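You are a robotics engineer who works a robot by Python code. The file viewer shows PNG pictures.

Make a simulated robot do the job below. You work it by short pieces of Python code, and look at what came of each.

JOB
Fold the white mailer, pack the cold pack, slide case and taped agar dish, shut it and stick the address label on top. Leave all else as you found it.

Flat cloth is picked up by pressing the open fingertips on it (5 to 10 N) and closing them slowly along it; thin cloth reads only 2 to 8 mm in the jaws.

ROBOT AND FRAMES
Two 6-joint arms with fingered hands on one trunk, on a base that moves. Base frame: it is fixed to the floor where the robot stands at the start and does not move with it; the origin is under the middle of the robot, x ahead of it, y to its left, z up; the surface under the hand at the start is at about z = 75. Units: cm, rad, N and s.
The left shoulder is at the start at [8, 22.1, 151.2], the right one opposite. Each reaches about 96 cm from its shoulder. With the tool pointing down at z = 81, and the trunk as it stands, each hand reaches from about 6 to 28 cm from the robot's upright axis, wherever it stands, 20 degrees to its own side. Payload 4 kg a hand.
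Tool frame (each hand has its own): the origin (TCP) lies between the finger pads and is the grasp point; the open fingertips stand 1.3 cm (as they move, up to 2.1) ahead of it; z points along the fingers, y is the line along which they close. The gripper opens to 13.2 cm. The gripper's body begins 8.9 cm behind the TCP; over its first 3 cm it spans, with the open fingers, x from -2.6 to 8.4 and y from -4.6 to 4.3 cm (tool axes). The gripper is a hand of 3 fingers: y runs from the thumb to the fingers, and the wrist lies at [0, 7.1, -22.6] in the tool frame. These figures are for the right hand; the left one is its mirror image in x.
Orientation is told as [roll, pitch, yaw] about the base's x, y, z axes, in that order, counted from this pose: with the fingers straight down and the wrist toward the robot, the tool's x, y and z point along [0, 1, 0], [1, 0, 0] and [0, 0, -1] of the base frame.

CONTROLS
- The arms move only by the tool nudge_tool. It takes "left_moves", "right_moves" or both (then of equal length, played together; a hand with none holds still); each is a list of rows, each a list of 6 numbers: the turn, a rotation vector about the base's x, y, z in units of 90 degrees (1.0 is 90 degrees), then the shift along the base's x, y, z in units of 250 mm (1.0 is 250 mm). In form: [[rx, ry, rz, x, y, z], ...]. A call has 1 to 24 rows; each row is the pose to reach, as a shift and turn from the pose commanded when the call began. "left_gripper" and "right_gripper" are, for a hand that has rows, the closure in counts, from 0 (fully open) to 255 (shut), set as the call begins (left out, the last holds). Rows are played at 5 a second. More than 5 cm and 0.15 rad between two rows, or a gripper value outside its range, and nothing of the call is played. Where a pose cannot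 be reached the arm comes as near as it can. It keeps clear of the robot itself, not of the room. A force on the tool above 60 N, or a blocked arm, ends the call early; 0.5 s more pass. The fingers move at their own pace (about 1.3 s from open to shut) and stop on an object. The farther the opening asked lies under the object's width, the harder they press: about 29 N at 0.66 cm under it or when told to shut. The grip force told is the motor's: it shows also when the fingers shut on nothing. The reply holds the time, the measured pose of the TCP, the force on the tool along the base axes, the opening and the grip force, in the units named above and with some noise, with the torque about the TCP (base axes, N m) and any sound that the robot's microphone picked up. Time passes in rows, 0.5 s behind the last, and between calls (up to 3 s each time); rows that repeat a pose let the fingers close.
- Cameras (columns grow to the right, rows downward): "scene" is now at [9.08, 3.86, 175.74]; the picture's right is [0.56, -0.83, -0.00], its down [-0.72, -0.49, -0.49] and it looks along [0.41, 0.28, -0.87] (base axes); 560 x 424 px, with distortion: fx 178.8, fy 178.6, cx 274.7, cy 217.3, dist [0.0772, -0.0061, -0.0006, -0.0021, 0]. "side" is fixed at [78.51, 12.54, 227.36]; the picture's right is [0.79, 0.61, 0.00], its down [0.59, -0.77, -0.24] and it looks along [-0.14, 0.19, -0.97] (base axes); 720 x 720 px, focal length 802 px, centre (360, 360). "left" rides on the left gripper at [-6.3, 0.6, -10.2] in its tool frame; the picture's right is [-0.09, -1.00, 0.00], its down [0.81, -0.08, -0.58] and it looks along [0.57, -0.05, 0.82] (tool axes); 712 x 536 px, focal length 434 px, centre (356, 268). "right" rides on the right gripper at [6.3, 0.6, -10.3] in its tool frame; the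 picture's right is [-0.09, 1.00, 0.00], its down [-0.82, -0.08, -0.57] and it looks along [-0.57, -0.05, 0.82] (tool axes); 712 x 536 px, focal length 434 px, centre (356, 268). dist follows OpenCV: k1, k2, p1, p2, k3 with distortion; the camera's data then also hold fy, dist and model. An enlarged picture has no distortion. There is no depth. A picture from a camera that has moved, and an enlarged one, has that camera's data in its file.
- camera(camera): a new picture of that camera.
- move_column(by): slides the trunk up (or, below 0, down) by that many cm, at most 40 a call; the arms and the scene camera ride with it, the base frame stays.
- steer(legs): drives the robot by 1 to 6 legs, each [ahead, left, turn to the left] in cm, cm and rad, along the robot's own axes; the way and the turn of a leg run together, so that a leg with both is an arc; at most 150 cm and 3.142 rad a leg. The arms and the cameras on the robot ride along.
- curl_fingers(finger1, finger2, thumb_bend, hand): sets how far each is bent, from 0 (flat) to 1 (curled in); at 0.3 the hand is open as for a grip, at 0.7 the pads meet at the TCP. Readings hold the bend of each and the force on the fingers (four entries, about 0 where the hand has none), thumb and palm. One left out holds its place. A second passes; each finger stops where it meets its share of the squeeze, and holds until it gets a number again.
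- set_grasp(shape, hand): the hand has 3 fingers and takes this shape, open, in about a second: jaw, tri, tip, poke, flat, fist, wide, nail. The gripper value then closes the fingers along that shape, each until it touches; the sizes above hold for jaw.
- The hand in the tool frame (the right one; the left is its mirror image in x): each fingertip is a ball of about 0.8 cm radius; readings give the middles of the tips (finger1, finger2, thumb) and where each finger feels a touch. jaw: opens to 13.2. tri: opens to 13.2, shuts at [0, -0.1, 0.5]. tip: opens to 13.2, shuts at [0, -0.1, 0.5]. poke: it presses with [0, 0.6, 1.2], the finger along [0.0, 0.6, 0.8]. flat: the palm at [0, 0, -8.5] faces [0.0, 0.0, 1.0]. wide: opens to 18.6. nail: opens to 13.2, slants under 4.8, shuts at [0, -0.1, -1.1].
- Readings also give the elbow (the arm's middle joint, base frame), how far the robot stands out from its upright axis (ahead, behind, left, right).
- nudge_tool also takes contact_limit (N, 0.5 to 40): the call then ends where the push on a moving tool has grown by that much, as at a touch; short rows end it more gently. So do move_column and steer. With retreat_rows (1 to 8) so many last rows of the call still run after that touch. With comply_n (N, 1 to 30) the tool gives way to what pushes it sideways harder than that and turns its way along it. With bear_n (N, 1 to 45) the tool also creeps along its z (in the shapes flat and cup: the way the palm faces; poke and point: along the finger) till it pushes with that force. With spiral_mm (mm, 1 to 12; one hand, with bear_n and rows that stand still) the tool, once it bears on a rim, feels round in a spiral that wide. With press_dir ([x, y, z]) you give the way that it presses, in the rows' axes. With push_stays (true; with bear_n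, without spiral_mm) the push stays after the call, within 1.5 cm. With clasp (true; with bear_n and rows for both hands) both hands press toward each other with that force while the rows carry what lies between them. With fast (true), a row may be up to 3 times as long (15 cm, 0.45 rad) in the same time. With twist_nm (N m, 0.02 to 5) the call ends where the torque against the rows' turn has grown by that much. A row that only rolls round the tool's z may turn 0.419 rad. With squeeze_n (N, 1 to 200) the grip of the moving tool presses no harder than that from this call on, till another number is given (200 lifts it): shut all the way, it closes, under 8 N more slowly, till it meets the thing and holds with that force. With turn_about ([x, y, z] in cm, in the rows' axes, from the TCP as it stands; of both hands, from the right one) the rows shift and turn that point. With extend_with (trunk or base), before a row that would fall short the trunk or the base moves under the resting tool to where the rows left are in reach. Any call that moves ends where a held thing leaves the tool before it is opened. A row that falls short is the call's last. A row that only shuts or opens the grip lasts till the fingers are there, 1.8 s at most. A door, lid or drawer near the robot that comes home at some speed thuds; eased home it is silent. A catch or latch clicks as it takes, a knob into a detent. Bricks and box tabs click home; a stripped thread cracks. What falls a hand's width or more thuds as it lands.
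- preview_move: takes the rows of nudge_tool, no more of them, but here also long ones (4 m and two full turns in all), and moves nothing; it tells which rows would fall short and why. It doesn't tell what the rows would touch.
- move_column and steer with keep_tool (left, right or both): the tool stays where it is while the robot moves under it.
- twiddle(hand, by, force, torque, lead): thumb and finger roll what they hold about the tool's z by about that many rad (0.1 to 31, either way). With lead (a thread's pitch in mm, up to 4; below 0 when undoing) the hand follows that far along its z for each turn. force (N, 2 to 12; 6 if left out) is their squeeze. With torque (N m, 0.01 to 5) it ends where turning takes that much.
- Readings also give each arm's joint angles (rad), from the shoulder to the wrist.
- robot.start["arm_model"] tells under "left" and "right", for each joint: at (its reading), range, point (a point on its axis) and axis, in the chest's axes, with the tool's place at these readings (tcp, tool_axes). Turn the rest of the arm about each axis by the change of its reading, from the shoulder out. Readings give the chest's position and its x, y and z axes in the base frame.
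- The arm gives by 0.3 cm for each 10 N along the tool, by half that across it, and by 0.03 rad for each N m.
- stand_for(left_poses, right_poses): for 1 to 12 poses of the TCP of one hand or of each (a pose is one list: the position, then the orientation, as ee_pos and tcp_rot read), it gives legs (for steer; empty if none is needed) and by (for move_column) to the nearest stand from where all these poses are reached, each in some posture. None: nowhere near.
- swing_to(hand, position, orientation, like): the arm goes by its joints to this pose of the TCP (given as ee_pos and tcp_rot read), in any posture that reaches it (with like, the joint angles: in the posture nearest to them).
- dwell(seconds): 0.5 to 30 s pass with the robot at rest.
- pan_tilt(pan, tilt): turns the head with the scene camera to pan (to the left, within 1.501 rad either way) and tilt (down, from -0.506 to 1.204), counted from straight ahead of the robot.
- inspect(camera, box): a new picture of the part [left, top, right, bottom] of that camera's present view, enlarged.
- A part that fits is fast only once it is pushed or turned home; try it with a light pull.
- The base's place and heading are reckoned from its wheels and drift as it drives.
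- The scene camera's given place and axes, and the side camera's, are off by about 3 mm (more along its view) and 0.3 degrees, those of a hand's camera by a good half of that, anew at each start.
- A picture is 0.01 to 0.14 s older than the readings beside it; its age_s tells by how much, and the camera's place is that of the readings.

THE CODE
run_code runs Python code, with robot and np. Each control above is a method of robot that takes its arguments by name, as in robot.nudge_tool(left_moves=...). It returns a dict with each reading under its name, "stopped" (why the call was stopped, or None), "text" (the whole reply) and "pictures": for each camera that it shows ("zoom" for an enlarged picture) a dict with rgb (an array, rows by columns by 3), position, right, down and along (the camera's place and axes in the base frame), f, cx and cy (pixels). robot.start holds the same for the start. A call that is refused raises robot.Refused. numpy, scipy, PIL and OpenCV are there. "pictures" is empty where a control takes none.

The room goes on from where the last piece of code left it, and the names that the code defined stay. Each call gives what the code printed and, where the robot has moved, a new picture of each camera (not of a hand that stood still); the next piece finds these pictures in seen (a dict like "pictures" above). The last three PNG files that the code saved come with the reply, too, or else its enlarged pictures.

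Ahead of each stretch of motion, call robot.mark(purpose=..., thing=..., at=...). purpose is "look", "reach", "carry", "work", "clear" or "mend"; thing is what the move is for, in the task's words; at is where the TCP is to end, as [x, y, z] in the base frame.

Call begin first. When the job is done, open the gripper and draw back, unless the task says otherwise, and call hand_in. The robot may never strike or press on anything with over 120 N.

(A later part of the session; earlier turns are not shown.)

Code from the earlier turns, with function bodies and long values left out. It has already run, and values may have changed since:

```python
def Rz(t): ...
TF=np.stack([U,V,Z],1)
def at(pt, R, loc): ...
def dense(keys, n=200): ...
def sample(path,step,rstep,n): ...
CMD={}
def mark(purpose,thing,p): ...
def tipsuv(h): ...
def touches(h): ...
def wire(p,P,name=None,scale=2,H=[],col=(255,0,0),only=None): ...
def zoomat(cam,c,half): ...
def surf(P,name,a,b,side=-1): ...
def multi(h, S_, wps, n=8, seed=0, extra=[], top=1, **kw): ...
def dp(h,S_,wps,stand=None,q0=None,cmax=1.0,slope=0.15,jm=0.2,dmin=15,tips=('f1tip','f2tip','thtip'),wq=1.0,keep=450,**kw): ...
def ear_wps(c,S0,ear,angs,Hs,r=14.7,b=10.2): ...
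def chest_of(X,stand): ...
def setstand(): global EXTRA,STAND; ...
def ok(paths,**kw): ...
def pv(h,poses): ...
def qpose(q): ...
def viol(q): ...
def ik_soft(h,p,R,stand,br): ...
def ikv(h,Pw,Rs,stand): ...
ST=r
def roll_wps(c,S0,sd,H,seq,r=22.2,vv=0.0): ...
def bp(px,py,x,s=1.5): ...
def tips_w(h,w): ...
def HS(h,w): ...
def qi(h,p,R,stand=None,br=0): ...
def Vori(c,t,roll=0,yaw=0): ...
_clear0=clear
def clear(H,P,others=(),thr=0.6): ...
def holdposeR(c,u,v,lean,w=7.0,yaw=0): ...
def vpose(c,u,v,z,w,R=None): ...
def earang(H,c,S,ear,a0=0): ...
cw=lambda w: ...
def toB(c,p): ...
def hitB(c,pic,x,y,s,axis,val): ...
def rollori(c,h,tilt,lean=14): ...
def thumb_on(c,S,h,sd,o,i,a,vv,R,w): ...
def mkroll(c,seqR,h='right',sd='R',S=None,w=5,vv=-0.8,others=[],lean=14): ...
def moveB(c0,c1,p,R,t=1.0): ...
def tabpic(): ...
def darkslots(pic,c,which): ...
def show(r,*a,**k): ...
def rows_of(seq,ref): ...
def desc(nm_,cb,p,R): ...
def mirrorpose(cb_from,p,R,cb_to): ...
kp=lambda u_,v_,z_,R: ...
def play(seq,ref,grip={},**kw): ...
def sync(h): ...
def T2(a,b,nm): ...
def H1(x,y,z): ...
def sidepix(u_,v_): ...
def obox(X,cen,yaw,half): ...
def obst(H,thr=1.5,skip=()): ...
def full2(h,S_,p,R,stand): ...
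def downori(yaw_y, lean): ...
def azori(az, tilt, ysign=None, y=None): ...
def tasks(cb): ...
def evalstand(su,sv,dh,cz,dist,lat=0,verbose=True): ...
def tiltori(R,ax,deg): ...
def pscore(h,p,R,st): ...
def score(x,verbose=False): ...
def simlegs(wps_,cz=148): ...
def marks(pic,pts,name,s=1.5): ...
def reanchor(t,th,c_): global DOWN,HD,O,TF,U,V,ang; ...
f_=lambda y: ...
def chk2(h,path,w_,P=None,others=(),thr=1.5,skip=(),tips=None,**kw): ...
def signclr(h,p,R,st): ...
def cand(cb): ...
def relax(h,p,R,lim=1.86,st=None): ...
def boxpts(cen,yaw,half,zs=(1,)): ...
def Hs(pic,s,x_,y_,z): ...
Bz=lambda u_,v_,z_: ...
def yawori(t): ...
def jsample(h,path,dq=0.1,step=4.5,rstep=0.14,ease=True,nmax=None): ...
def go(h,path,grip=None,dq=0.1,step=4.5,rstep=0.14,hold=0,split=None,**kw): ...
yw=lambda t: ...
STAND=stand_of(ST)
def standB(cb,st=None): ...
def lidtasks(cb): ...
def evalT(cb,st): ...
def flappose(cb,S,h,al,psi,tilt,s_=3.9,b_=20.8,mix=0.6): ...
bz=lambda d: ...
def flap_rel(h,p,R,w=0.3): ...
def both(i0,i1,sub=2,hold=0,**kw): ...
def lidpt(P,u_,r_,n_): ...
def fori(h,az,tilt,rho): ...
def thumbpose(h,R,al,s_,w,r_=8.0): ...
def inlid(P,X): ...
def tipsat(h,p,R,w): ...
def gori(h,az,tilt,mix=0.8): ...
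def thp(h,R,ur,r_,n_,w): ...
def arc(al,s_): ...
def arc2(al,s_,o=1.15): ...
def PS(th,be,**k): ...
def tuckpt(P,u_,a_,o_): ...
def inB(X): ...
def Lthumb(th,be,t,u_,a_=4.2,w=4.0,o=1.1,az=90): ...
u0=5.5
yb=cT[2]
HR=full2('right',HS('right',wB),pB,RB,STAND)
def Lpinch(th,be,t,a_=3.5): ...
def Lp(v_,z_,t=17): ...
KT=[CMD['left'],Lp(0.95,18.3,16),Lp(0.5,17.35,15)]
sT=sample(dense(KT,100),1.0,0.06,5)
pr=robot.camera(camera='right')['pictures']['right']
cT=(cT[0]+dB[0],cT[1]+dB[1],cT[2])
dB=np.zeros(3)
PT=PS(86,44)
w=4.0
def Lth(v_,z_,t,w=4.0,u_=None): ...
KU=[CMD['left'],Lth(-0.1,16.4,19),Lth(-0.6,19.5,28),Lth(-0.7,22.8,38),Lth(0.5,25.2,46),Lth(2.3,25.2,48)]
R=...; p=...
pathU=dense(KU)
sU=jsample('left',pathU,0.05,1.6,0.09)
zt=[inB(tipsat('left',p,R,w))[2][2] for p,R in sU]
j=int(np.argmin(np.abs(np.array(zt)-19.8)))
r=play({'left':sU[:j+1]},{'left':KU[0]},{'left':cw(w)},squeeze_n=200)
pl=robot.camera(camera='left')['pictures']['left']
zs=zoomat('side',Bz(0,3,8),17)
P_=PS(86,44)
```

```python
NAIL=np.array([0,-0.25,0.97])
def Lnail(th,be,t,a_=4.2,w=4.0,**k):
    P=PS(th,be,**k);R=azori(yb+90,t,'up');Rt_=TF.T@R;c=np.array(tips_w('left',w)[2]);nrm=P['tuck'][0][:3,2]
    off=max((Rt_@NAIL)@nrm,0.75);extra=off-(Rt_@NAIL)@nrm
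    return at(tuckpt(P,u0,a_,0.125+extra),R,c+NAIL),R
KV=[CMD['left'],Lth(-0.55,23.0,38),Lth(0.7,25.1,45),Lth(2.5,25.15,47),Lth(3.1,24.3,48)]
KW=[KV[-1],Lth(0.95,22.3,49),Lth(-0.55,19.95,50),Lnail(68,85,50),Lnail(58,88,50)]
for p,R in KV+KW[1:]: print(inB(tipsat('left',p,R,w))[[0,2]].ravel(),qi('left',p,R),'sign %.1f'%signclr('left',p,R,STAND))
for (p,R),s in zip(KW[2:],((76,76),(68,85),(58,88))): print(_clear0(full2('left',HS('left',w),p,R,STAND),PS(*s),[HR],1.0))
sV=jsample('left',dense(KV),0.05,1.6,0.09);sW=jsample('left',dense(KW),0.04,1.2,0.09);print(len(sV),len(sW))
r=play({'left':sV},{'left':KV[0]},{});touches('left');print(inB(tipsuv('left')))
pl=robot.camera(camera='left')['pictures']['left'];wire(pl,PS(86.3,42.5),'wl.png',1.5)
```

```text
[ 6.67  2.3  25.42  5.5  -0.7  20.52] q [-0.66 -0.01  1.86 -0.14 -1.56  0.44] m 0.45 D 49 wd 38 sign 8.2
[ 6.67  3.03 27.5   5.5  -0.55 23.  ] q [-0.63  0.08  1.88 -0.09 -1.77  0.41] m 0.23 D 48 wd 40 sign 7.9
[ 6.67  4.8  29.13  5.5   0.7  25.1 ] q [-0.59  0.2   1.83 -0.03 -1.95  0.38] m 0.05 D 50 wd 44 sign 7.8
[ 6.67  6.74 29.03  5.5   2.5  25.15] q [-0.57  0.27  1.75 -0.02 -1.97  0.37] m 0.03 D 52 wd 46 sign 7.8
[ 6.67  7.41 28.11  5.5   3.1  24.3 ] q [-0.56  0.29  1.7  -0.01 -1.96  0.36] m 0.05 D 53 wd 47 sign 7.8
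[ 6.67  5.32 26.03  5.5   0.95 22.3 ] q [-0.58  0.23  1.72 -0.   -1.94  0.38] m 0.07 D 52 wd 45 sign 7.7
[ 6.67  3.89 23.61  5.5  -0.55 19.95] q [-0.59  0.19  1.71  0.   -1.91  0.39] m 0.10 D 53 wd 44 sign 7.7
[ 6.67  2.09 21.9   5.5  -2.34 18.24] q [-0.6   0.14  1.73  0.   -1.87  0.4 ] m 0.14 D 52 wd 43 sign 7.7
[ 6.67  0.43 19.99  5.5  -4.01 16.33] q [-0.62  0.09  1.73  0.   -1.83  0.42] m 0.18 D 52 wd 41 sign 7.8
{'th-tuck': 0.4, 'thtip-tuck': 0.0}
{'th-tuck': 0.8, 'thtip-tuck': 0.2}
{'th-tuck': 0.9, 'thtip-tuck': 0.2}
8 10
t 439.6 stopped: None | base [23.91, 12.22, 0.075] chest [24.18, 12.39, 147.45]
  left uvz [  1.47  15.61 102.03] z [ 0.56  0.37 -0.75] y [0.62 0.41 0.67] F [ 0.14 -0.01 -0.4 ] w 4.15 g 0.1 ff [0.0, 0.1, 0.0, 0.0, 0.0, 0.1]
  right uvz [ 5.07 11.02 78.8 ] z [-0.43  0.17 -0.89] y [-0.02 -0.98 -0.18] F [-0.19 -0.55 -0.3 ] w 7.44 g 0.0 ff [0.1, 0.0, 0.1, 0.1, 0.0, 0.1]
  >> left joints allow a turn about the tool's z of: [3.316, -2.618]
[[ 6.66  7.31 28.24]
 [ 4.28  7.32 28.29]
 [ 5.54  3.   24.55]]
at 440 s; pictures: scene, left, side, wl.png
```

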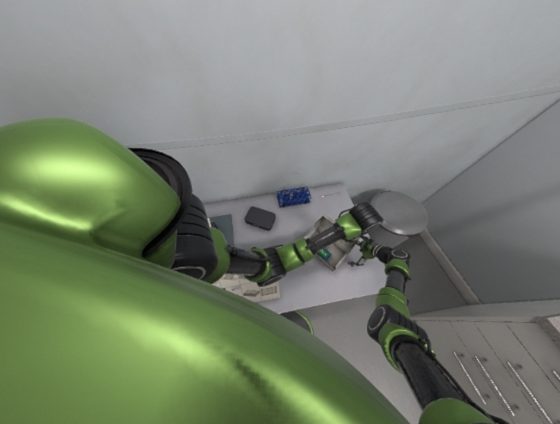

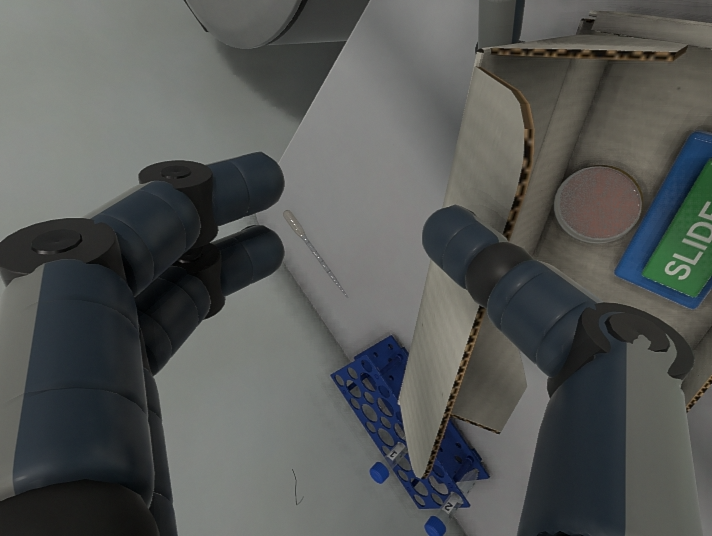

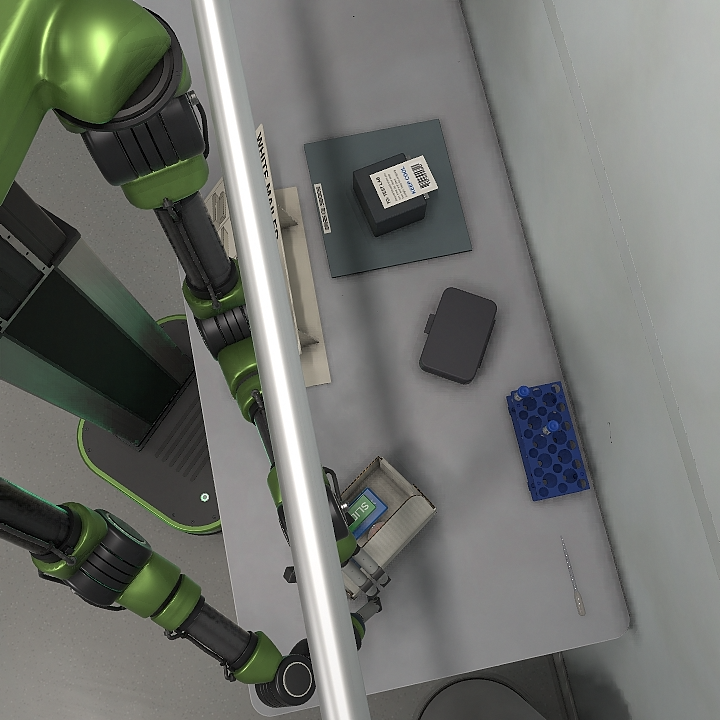

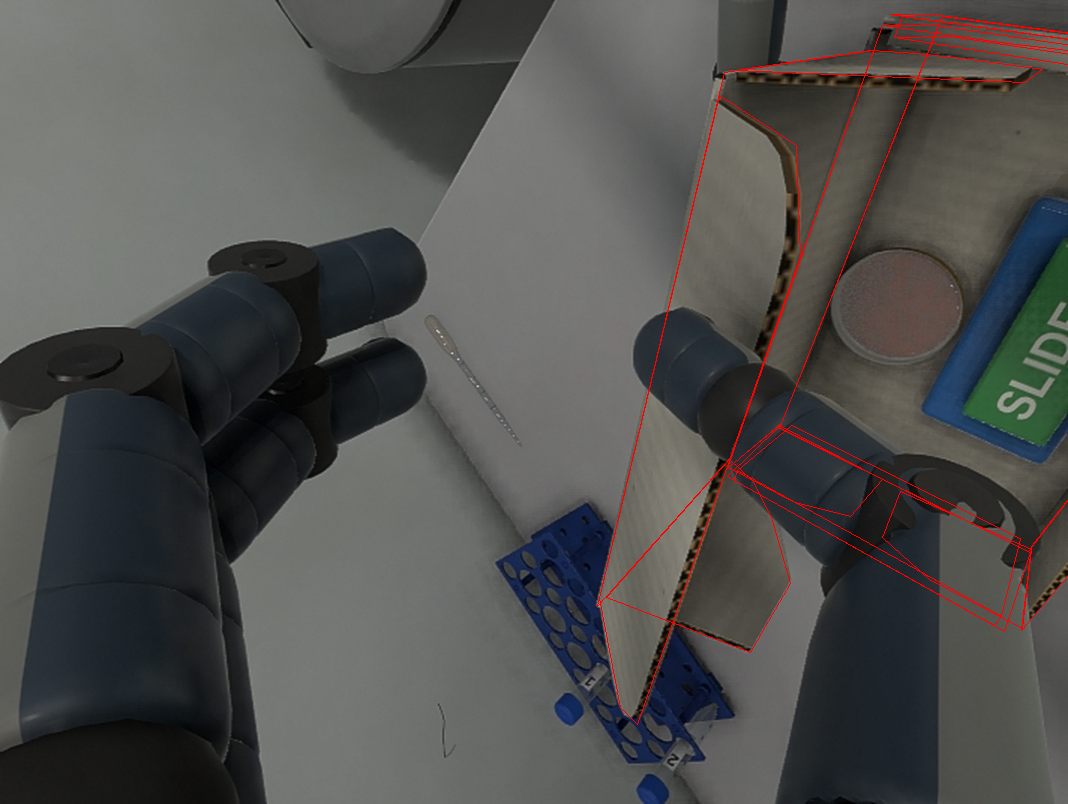

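```python
mark('work','white mailer lid',Lnail(30,98,46)[0])
sW=jsample('left',dense(KW[:4]),0.04,1.2,0.09)
r=play({'left':sW},{'left':KW[0]},{});touches('left');touches('right');print(inB(tipsuv('left')),Rz(np.radians(-yb))@TF.T@np.array(ST['left_ft_force']))
pl=robot.camera(camera='left')['pictures']['left'];zs=zoomat('side',Bz(0,3,8),17);pr=robot.camera(camera='right')['pictures']['right']
P_=PS(68,85);wire(pl,P_,'wl.png',2);wire(zs,P_,'ws.png',1.5);wire(pr,P_,'wr.png',1.5)
```

```text
t 441.8 stopped: None | base [23.91, 12.22, 0.075] chest [24.09, 12.4, 147.46]
  left uvz [-2.96 12.76 95.83] z [ 0.53  0.35 -0.77] y [0.64 0.42 0.64] F [-0.75 -0.51  5.1 ] w 4.06 g 0.0 ff [0.0, 0.0, 0.0, 0.0, 4.2, 0.1]
  right uvz [ 5.07 11.02 78.8 ] z [-0.43  0.17 -0.89] y [-0.02 -0.98 -0.18] F [-0.49  0.11 -0.5 ] w 7.44 g 0.1 ff [0.0, 0.0, 0.1, 0.0, 0.0, 0.0]
  >> left joints allow a turn about the tool's z of: [3.491, -2.443]
   touch left [ 0.08 -3.12  1.35] rel [ 0.15 -0.21  0.96] 0.99 at [-4.28 11.98 92.79]
[[ 6.62  2.09 21.96]
 [ 4.24  2.09 22.01]
 [ 5.51 -2.35 18.42]] [ 0.01 -0.91  5.1 ]
at 442 s; pictures: scene, left, side, wl.png, ws.png, wr.png
```

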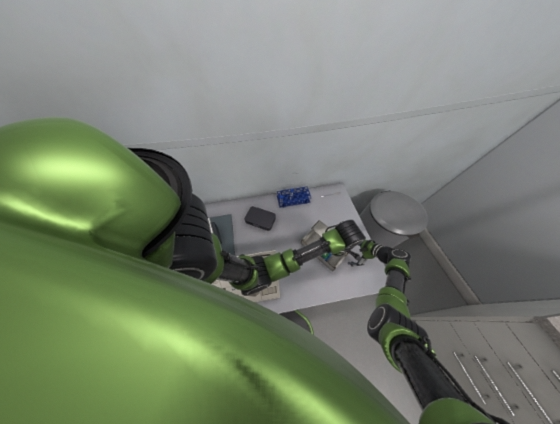

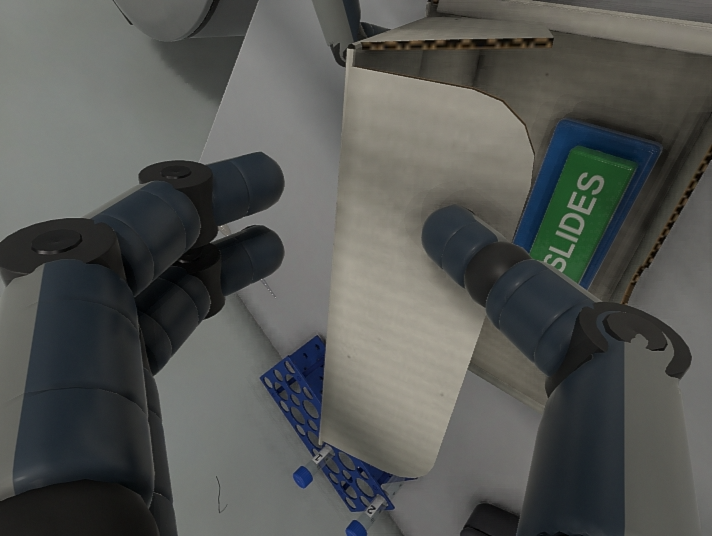

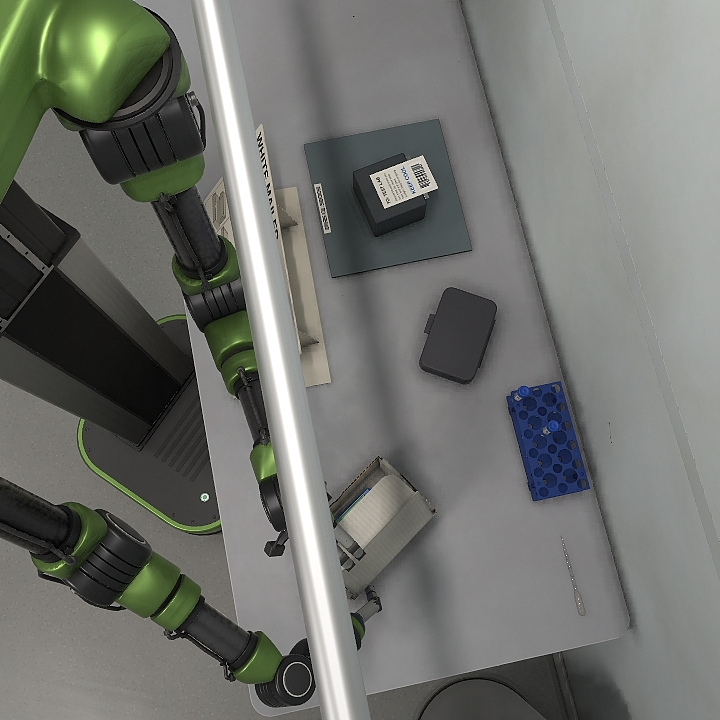

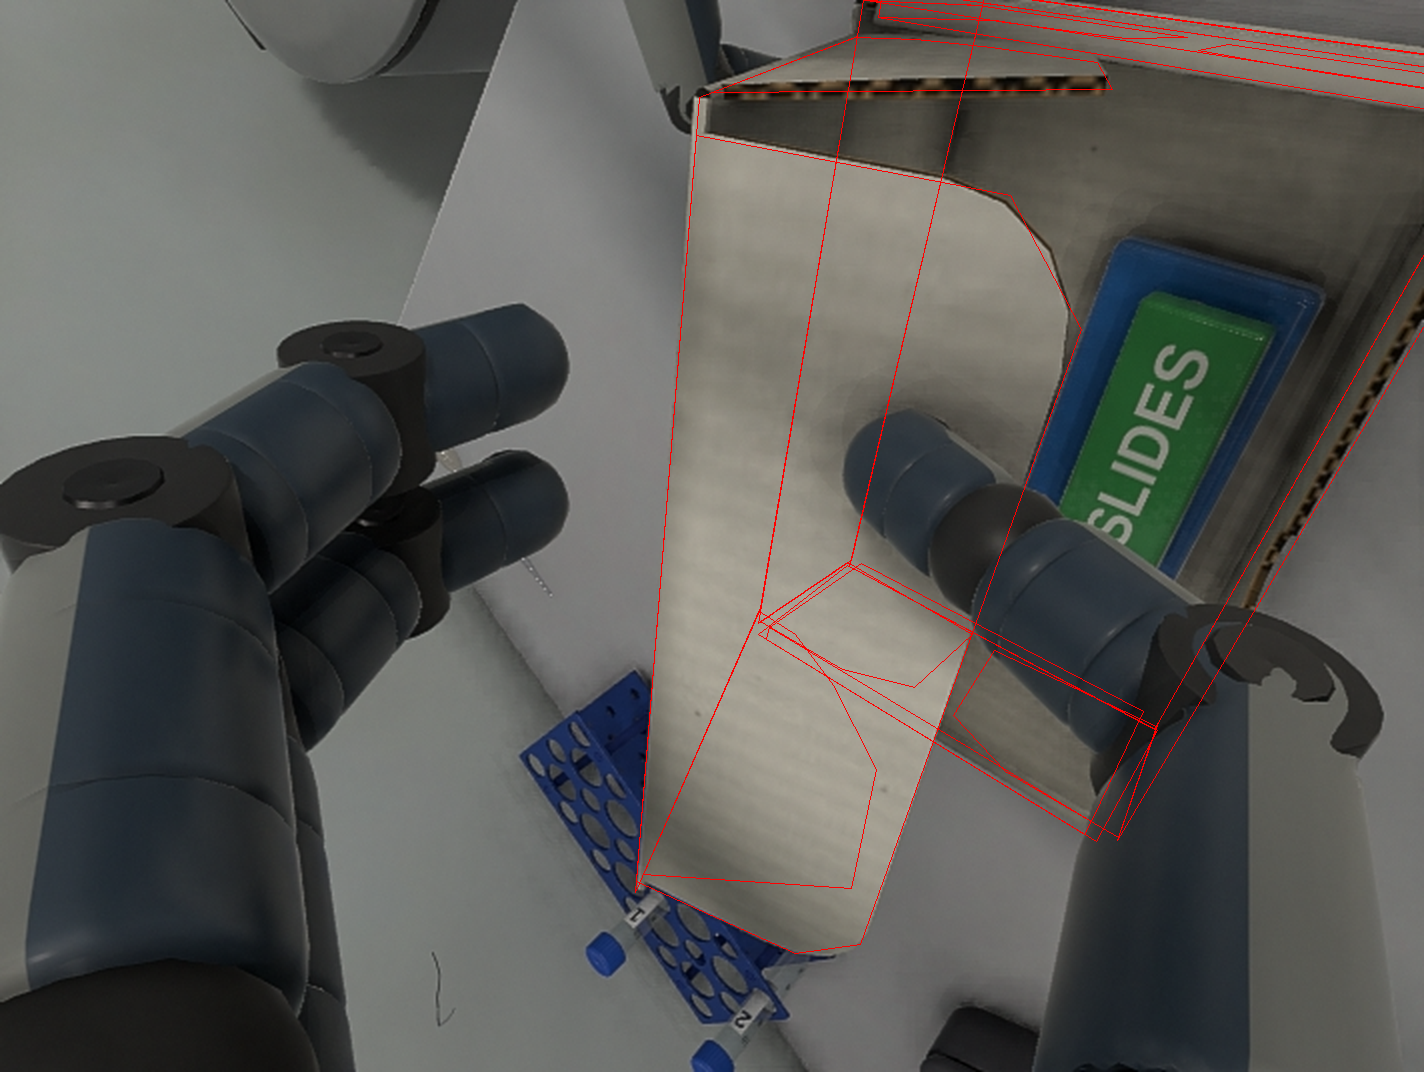

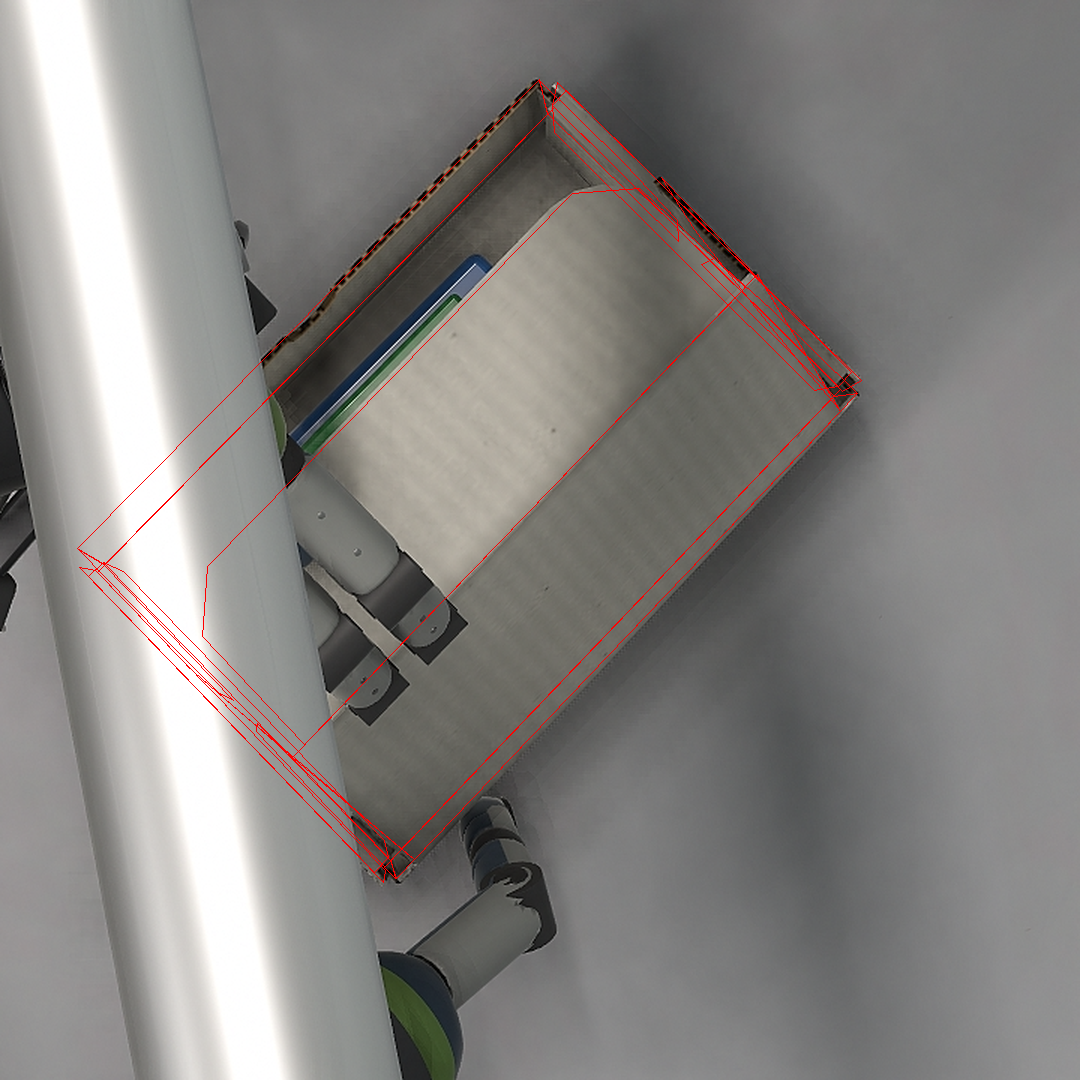

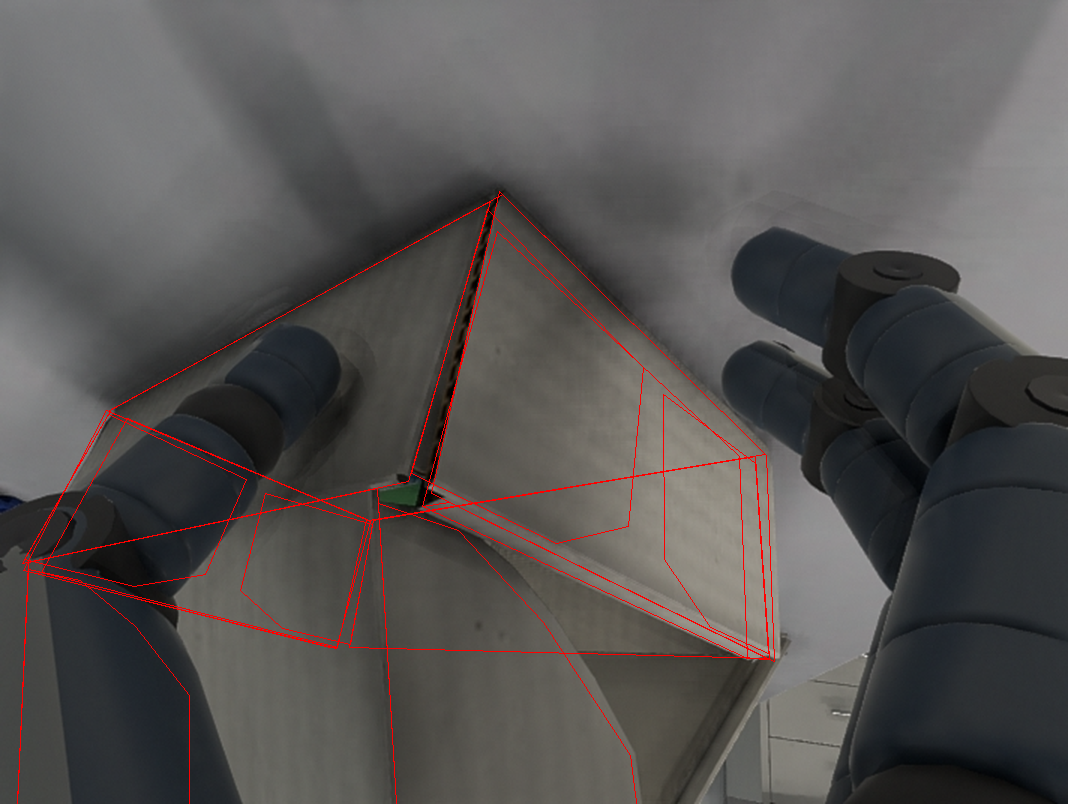

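```python
KW=[CMD['left'],Lnail(60,88,50),Lnail(52,90,49)]
sW=sample(dense(KW,100),1.0,0.06,7)
r=play({'left':sW},{'left':KW[0]},{});touches('left');touches('right');print(inB(tipsuv('left')),Rz(np.radians(-yb))@TF.T@np.array(ST['left_ft_force']))
pl=robot.camera(camera='left')['pictures']['left'];zs=zoomat('side',Bz(-3,1,8),12);pr=robot.camera(camera='right')['pictures']['right']
P_=PS(52,89);wire(pl,P_,'wl.png',2);wire(zs,P_,'ws.png',1.5,only=('lid','tuck','front'));wire(pr,P_,'wr.png',1.5,only=('lid','tuck','dR'))
```

```text
t 443.8 stopped: None | base [23.91, 12.22, 0.075] chest [24.17, 12.39, 147.57]
  left uvz [-5.2  11.29 92.57] z [ 0.54  0.36 -0.76] y [0.63 0.42 0.65] F [-1.85 -0.91  2.5 ] w 4.13 g 0.0 ff [0.0, 0.0, 0.1, 0.0, 4.1, 0.0]
  right uvz [ 5.05 11.02 78.82] z [-0.43  0.17 -0.89] y [-0.02 -0.98 -0.18] F [ 0.88 -0.57  0.4 ] w 7.44 g 0.0 ff [0.1, 0.1, 0.0, 0.0, 0.2, 0.1]
  >> left joints allow a turn about the tool's z of: [3.491, -2.269]
   touch left [ 0.01 -3.17  1.46] rel [-0.05 -0.18  1.06] 1.08 at [-6.43 10.5  89.4 ]
[[ 6.62 -0.61 18.72]
 [ 4.24 -0.6  18.79]
 [ 5.37 -5.06 15.07]] [-0.25 -2.05  2.5 ]
at 444 s; pictures: scene, left, side, wl.png, ws.png, wr.png
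```

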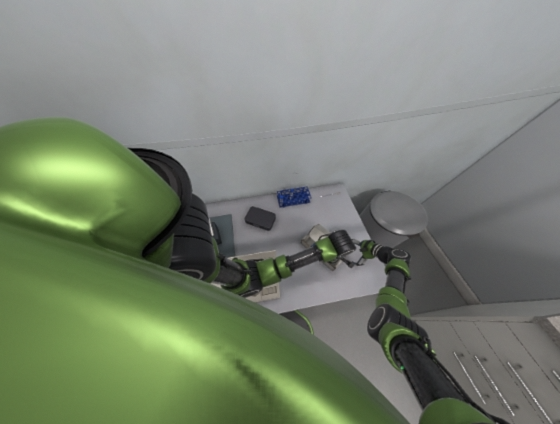

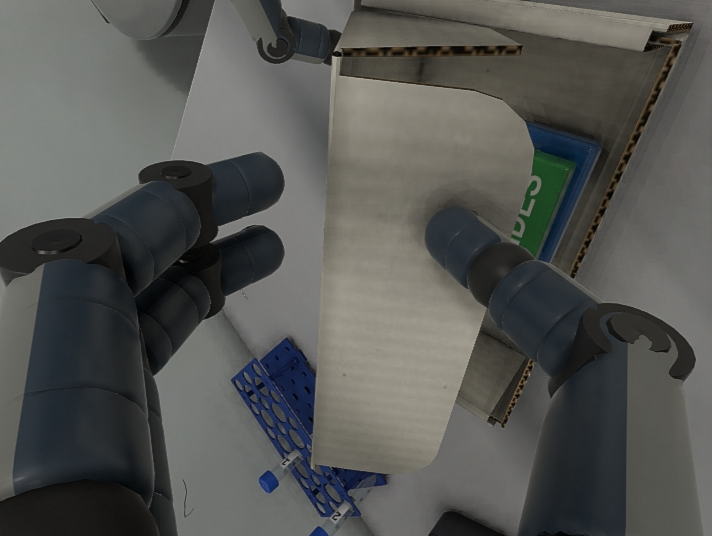

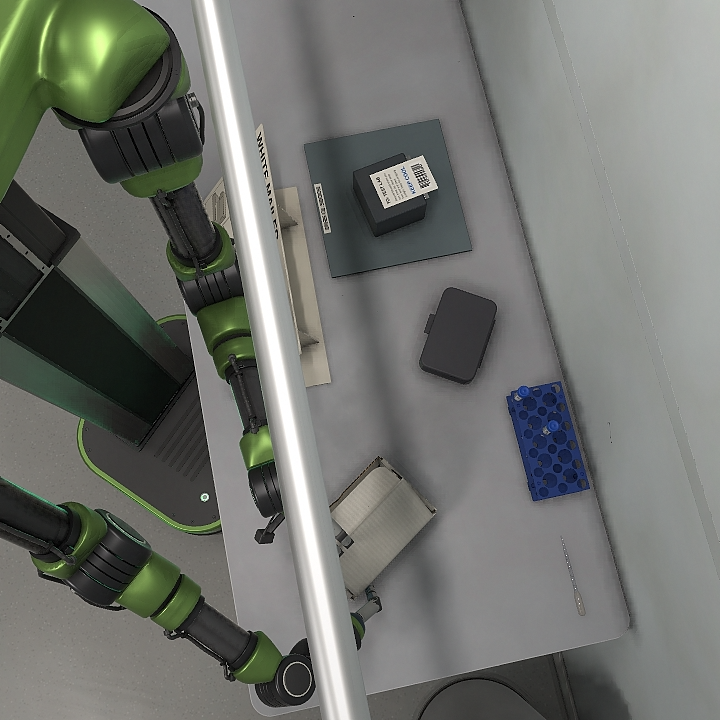

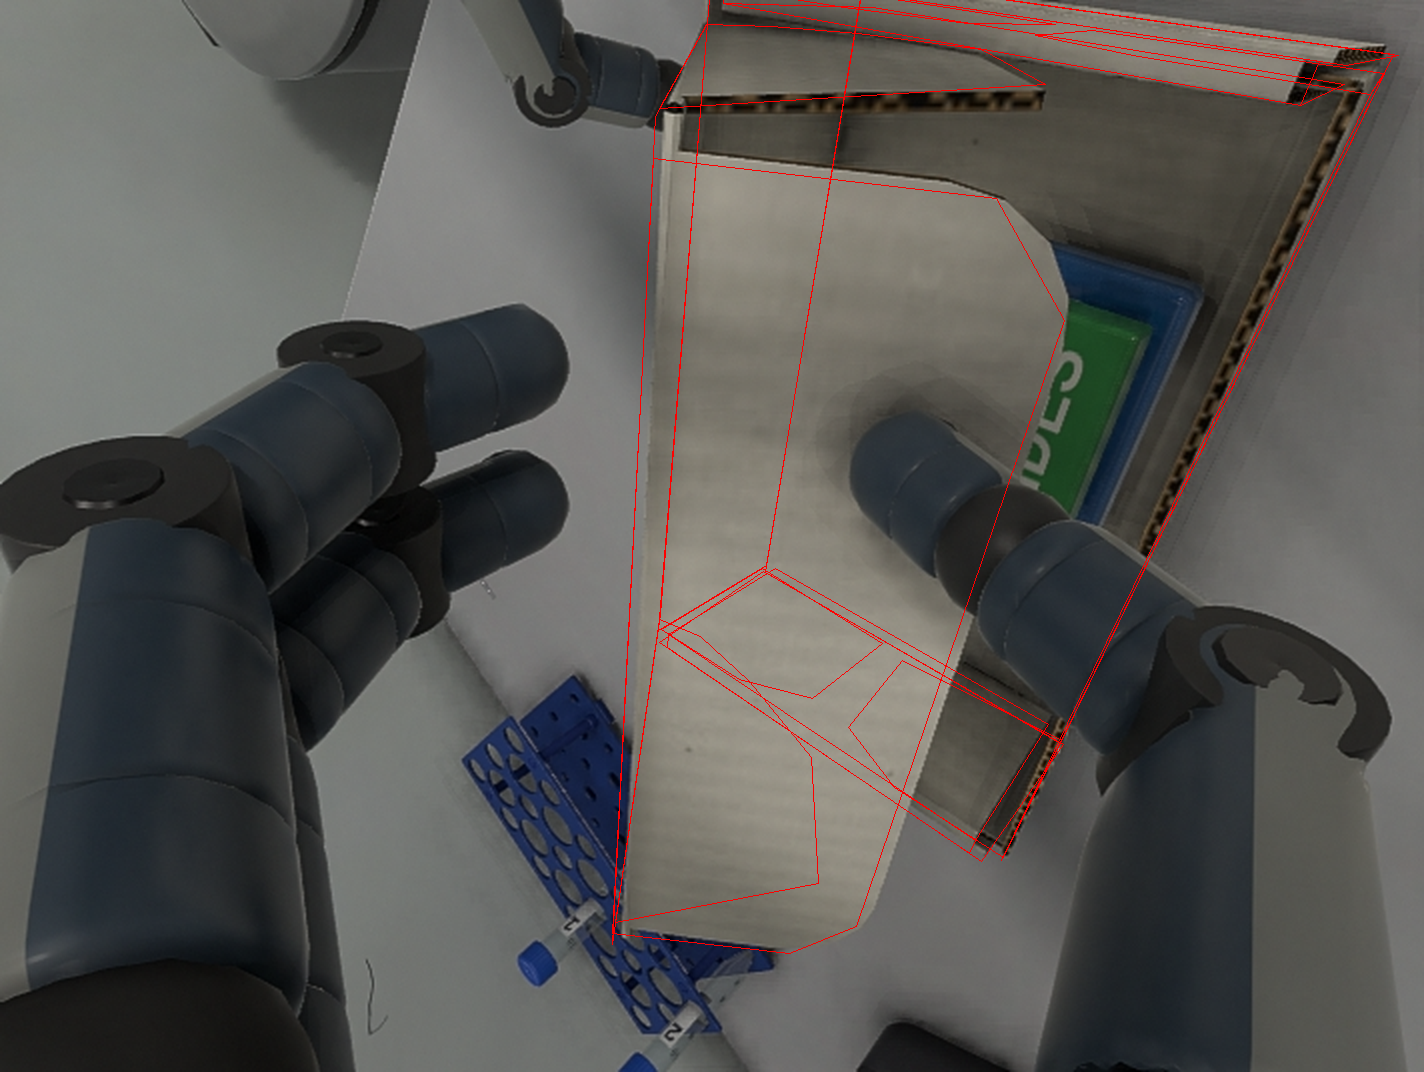

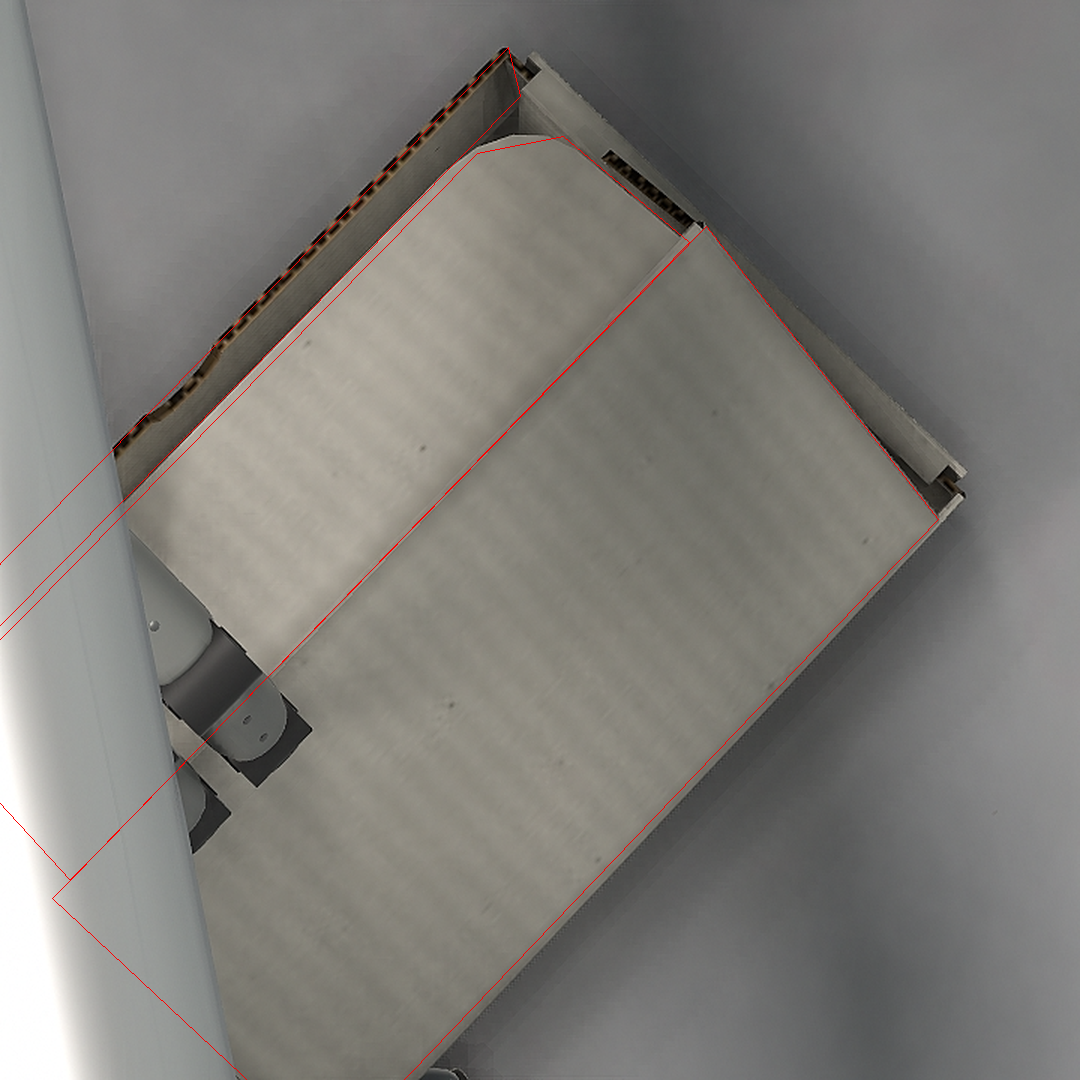

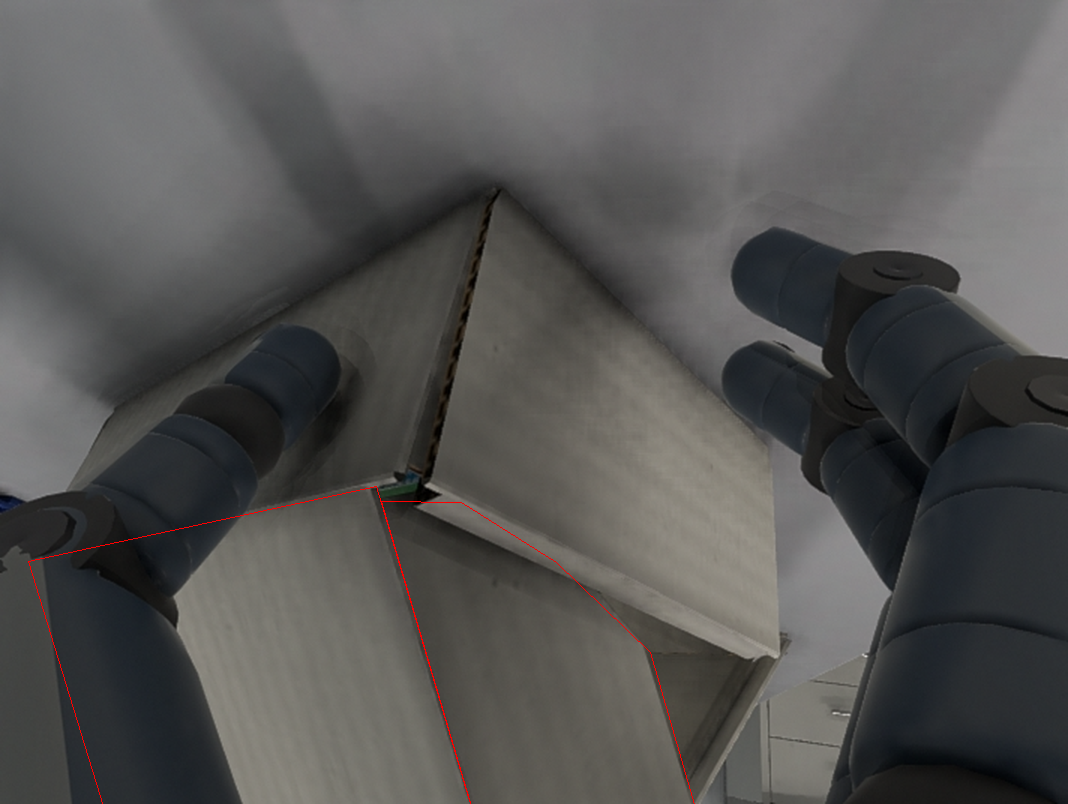

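```python
KW=[CMD['left'],Lnail(43,94,48),Lnail(34,99,46)]
for (p,R),s in zip(KW[1:],((43,91),(34,95))): print(inB(tipsat('left',p,R,w))[[0,2]].ravel(),inlid(PS(*s),tipsat('left',p,R,w))[0],_clear0(full2('left',HS('left',w),p,R,STAND),PS(*s),[HR],1.0))
sW=sample(dense(KW,100),1.0,0.06,8)
r=play({'left':sW},{'left':KW[0]},{});touches('left');touches('right');print(inB(tipsuv('left')),Rz(np.radians(-yb))@TF.T@np.array(ST['left_ft_force']))
pl=robot.camera(camera='left')['pictures']['left'];zs=zoomat('side',Bz(-3,-1,8),12);pr=robot.camera(camera='right')['pictures']['right']
P_=PS(34,95);wire(pl,P_,'wl.png',2,only=('lid','tuck','front','dR','sR'));wire(zs,P_,'ws.png',1.5,only=('lid','tuck','front'));wire(pr,P_,'wr.png',1.5,only=('lid','tuck','dR','front'))
```

```text
[ 6.67 -1.39 16.77  5.5  -5.7  12.96] [ 6.67 13.23 -1.86] {'f1tip-lid': 1.0, 'f2tip-lid': 1.0, 'f1tip-tuck': 1.0, 'f2tip-tuck': 1.0, 'th-tuck': 0.8, 'thtip-tuck': -0.1}
[ 6.67 -1.98 14.74  5.5  -6.15 10.78] [ 6.67 12.12 -1.89] {'f1tip-lid': 1.0, 'f2tip-lid': 1.0, 'th-tuck': 0.7, 'thtip-tuck': -0.2}
t 446.1 stopped: None | base [23.91, 12.22, 0.075] chest [24.18, 12.39, 147.57]
  left uvz [-6.48 10.43 88.38] z [ 0.58  0.38 -0.72] y [0.6  0.4  0.69] F [-2.34 -0.8   2.9 ] w 4.14 g 0.1 ff [0.1, 0.0, 0.0, 0.1, 3.6, 0.1]
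  right uvz [ 5.08 11.02 78.81] z [-0.43  0.17 -0.89] y [-0.02 -0.98 -0.18] F [ 0.16  0.27 -0.4 ] w 7.51 g 0.1 ff [0.0, 0.0, 0.1, 0.0, 1.4, 0.1]
  >> left joints allow a turn about the tool's z of: [3.665, -2.269]
   touch left [ 0.23 -3.31  1.41] rel [ 0.17 -0.32  1.01] 1.07 at [-7.8   9.84 85.07]
   touch right [-0.6  -4.29  0.6 ] rel [-0.58  0.41  0.16] 0.73 at [ 4.38 15.31 79.29]
[[ 6.64 -2.23 14.67]
 [ 4.26 -2.22 14.72]
 [ 5.39 -6.47 10.78]] [-0.61 -2.39  2.9 ]
at 446 s; pictures: scene, left, side, wl.png, ws.png, wr.png
```

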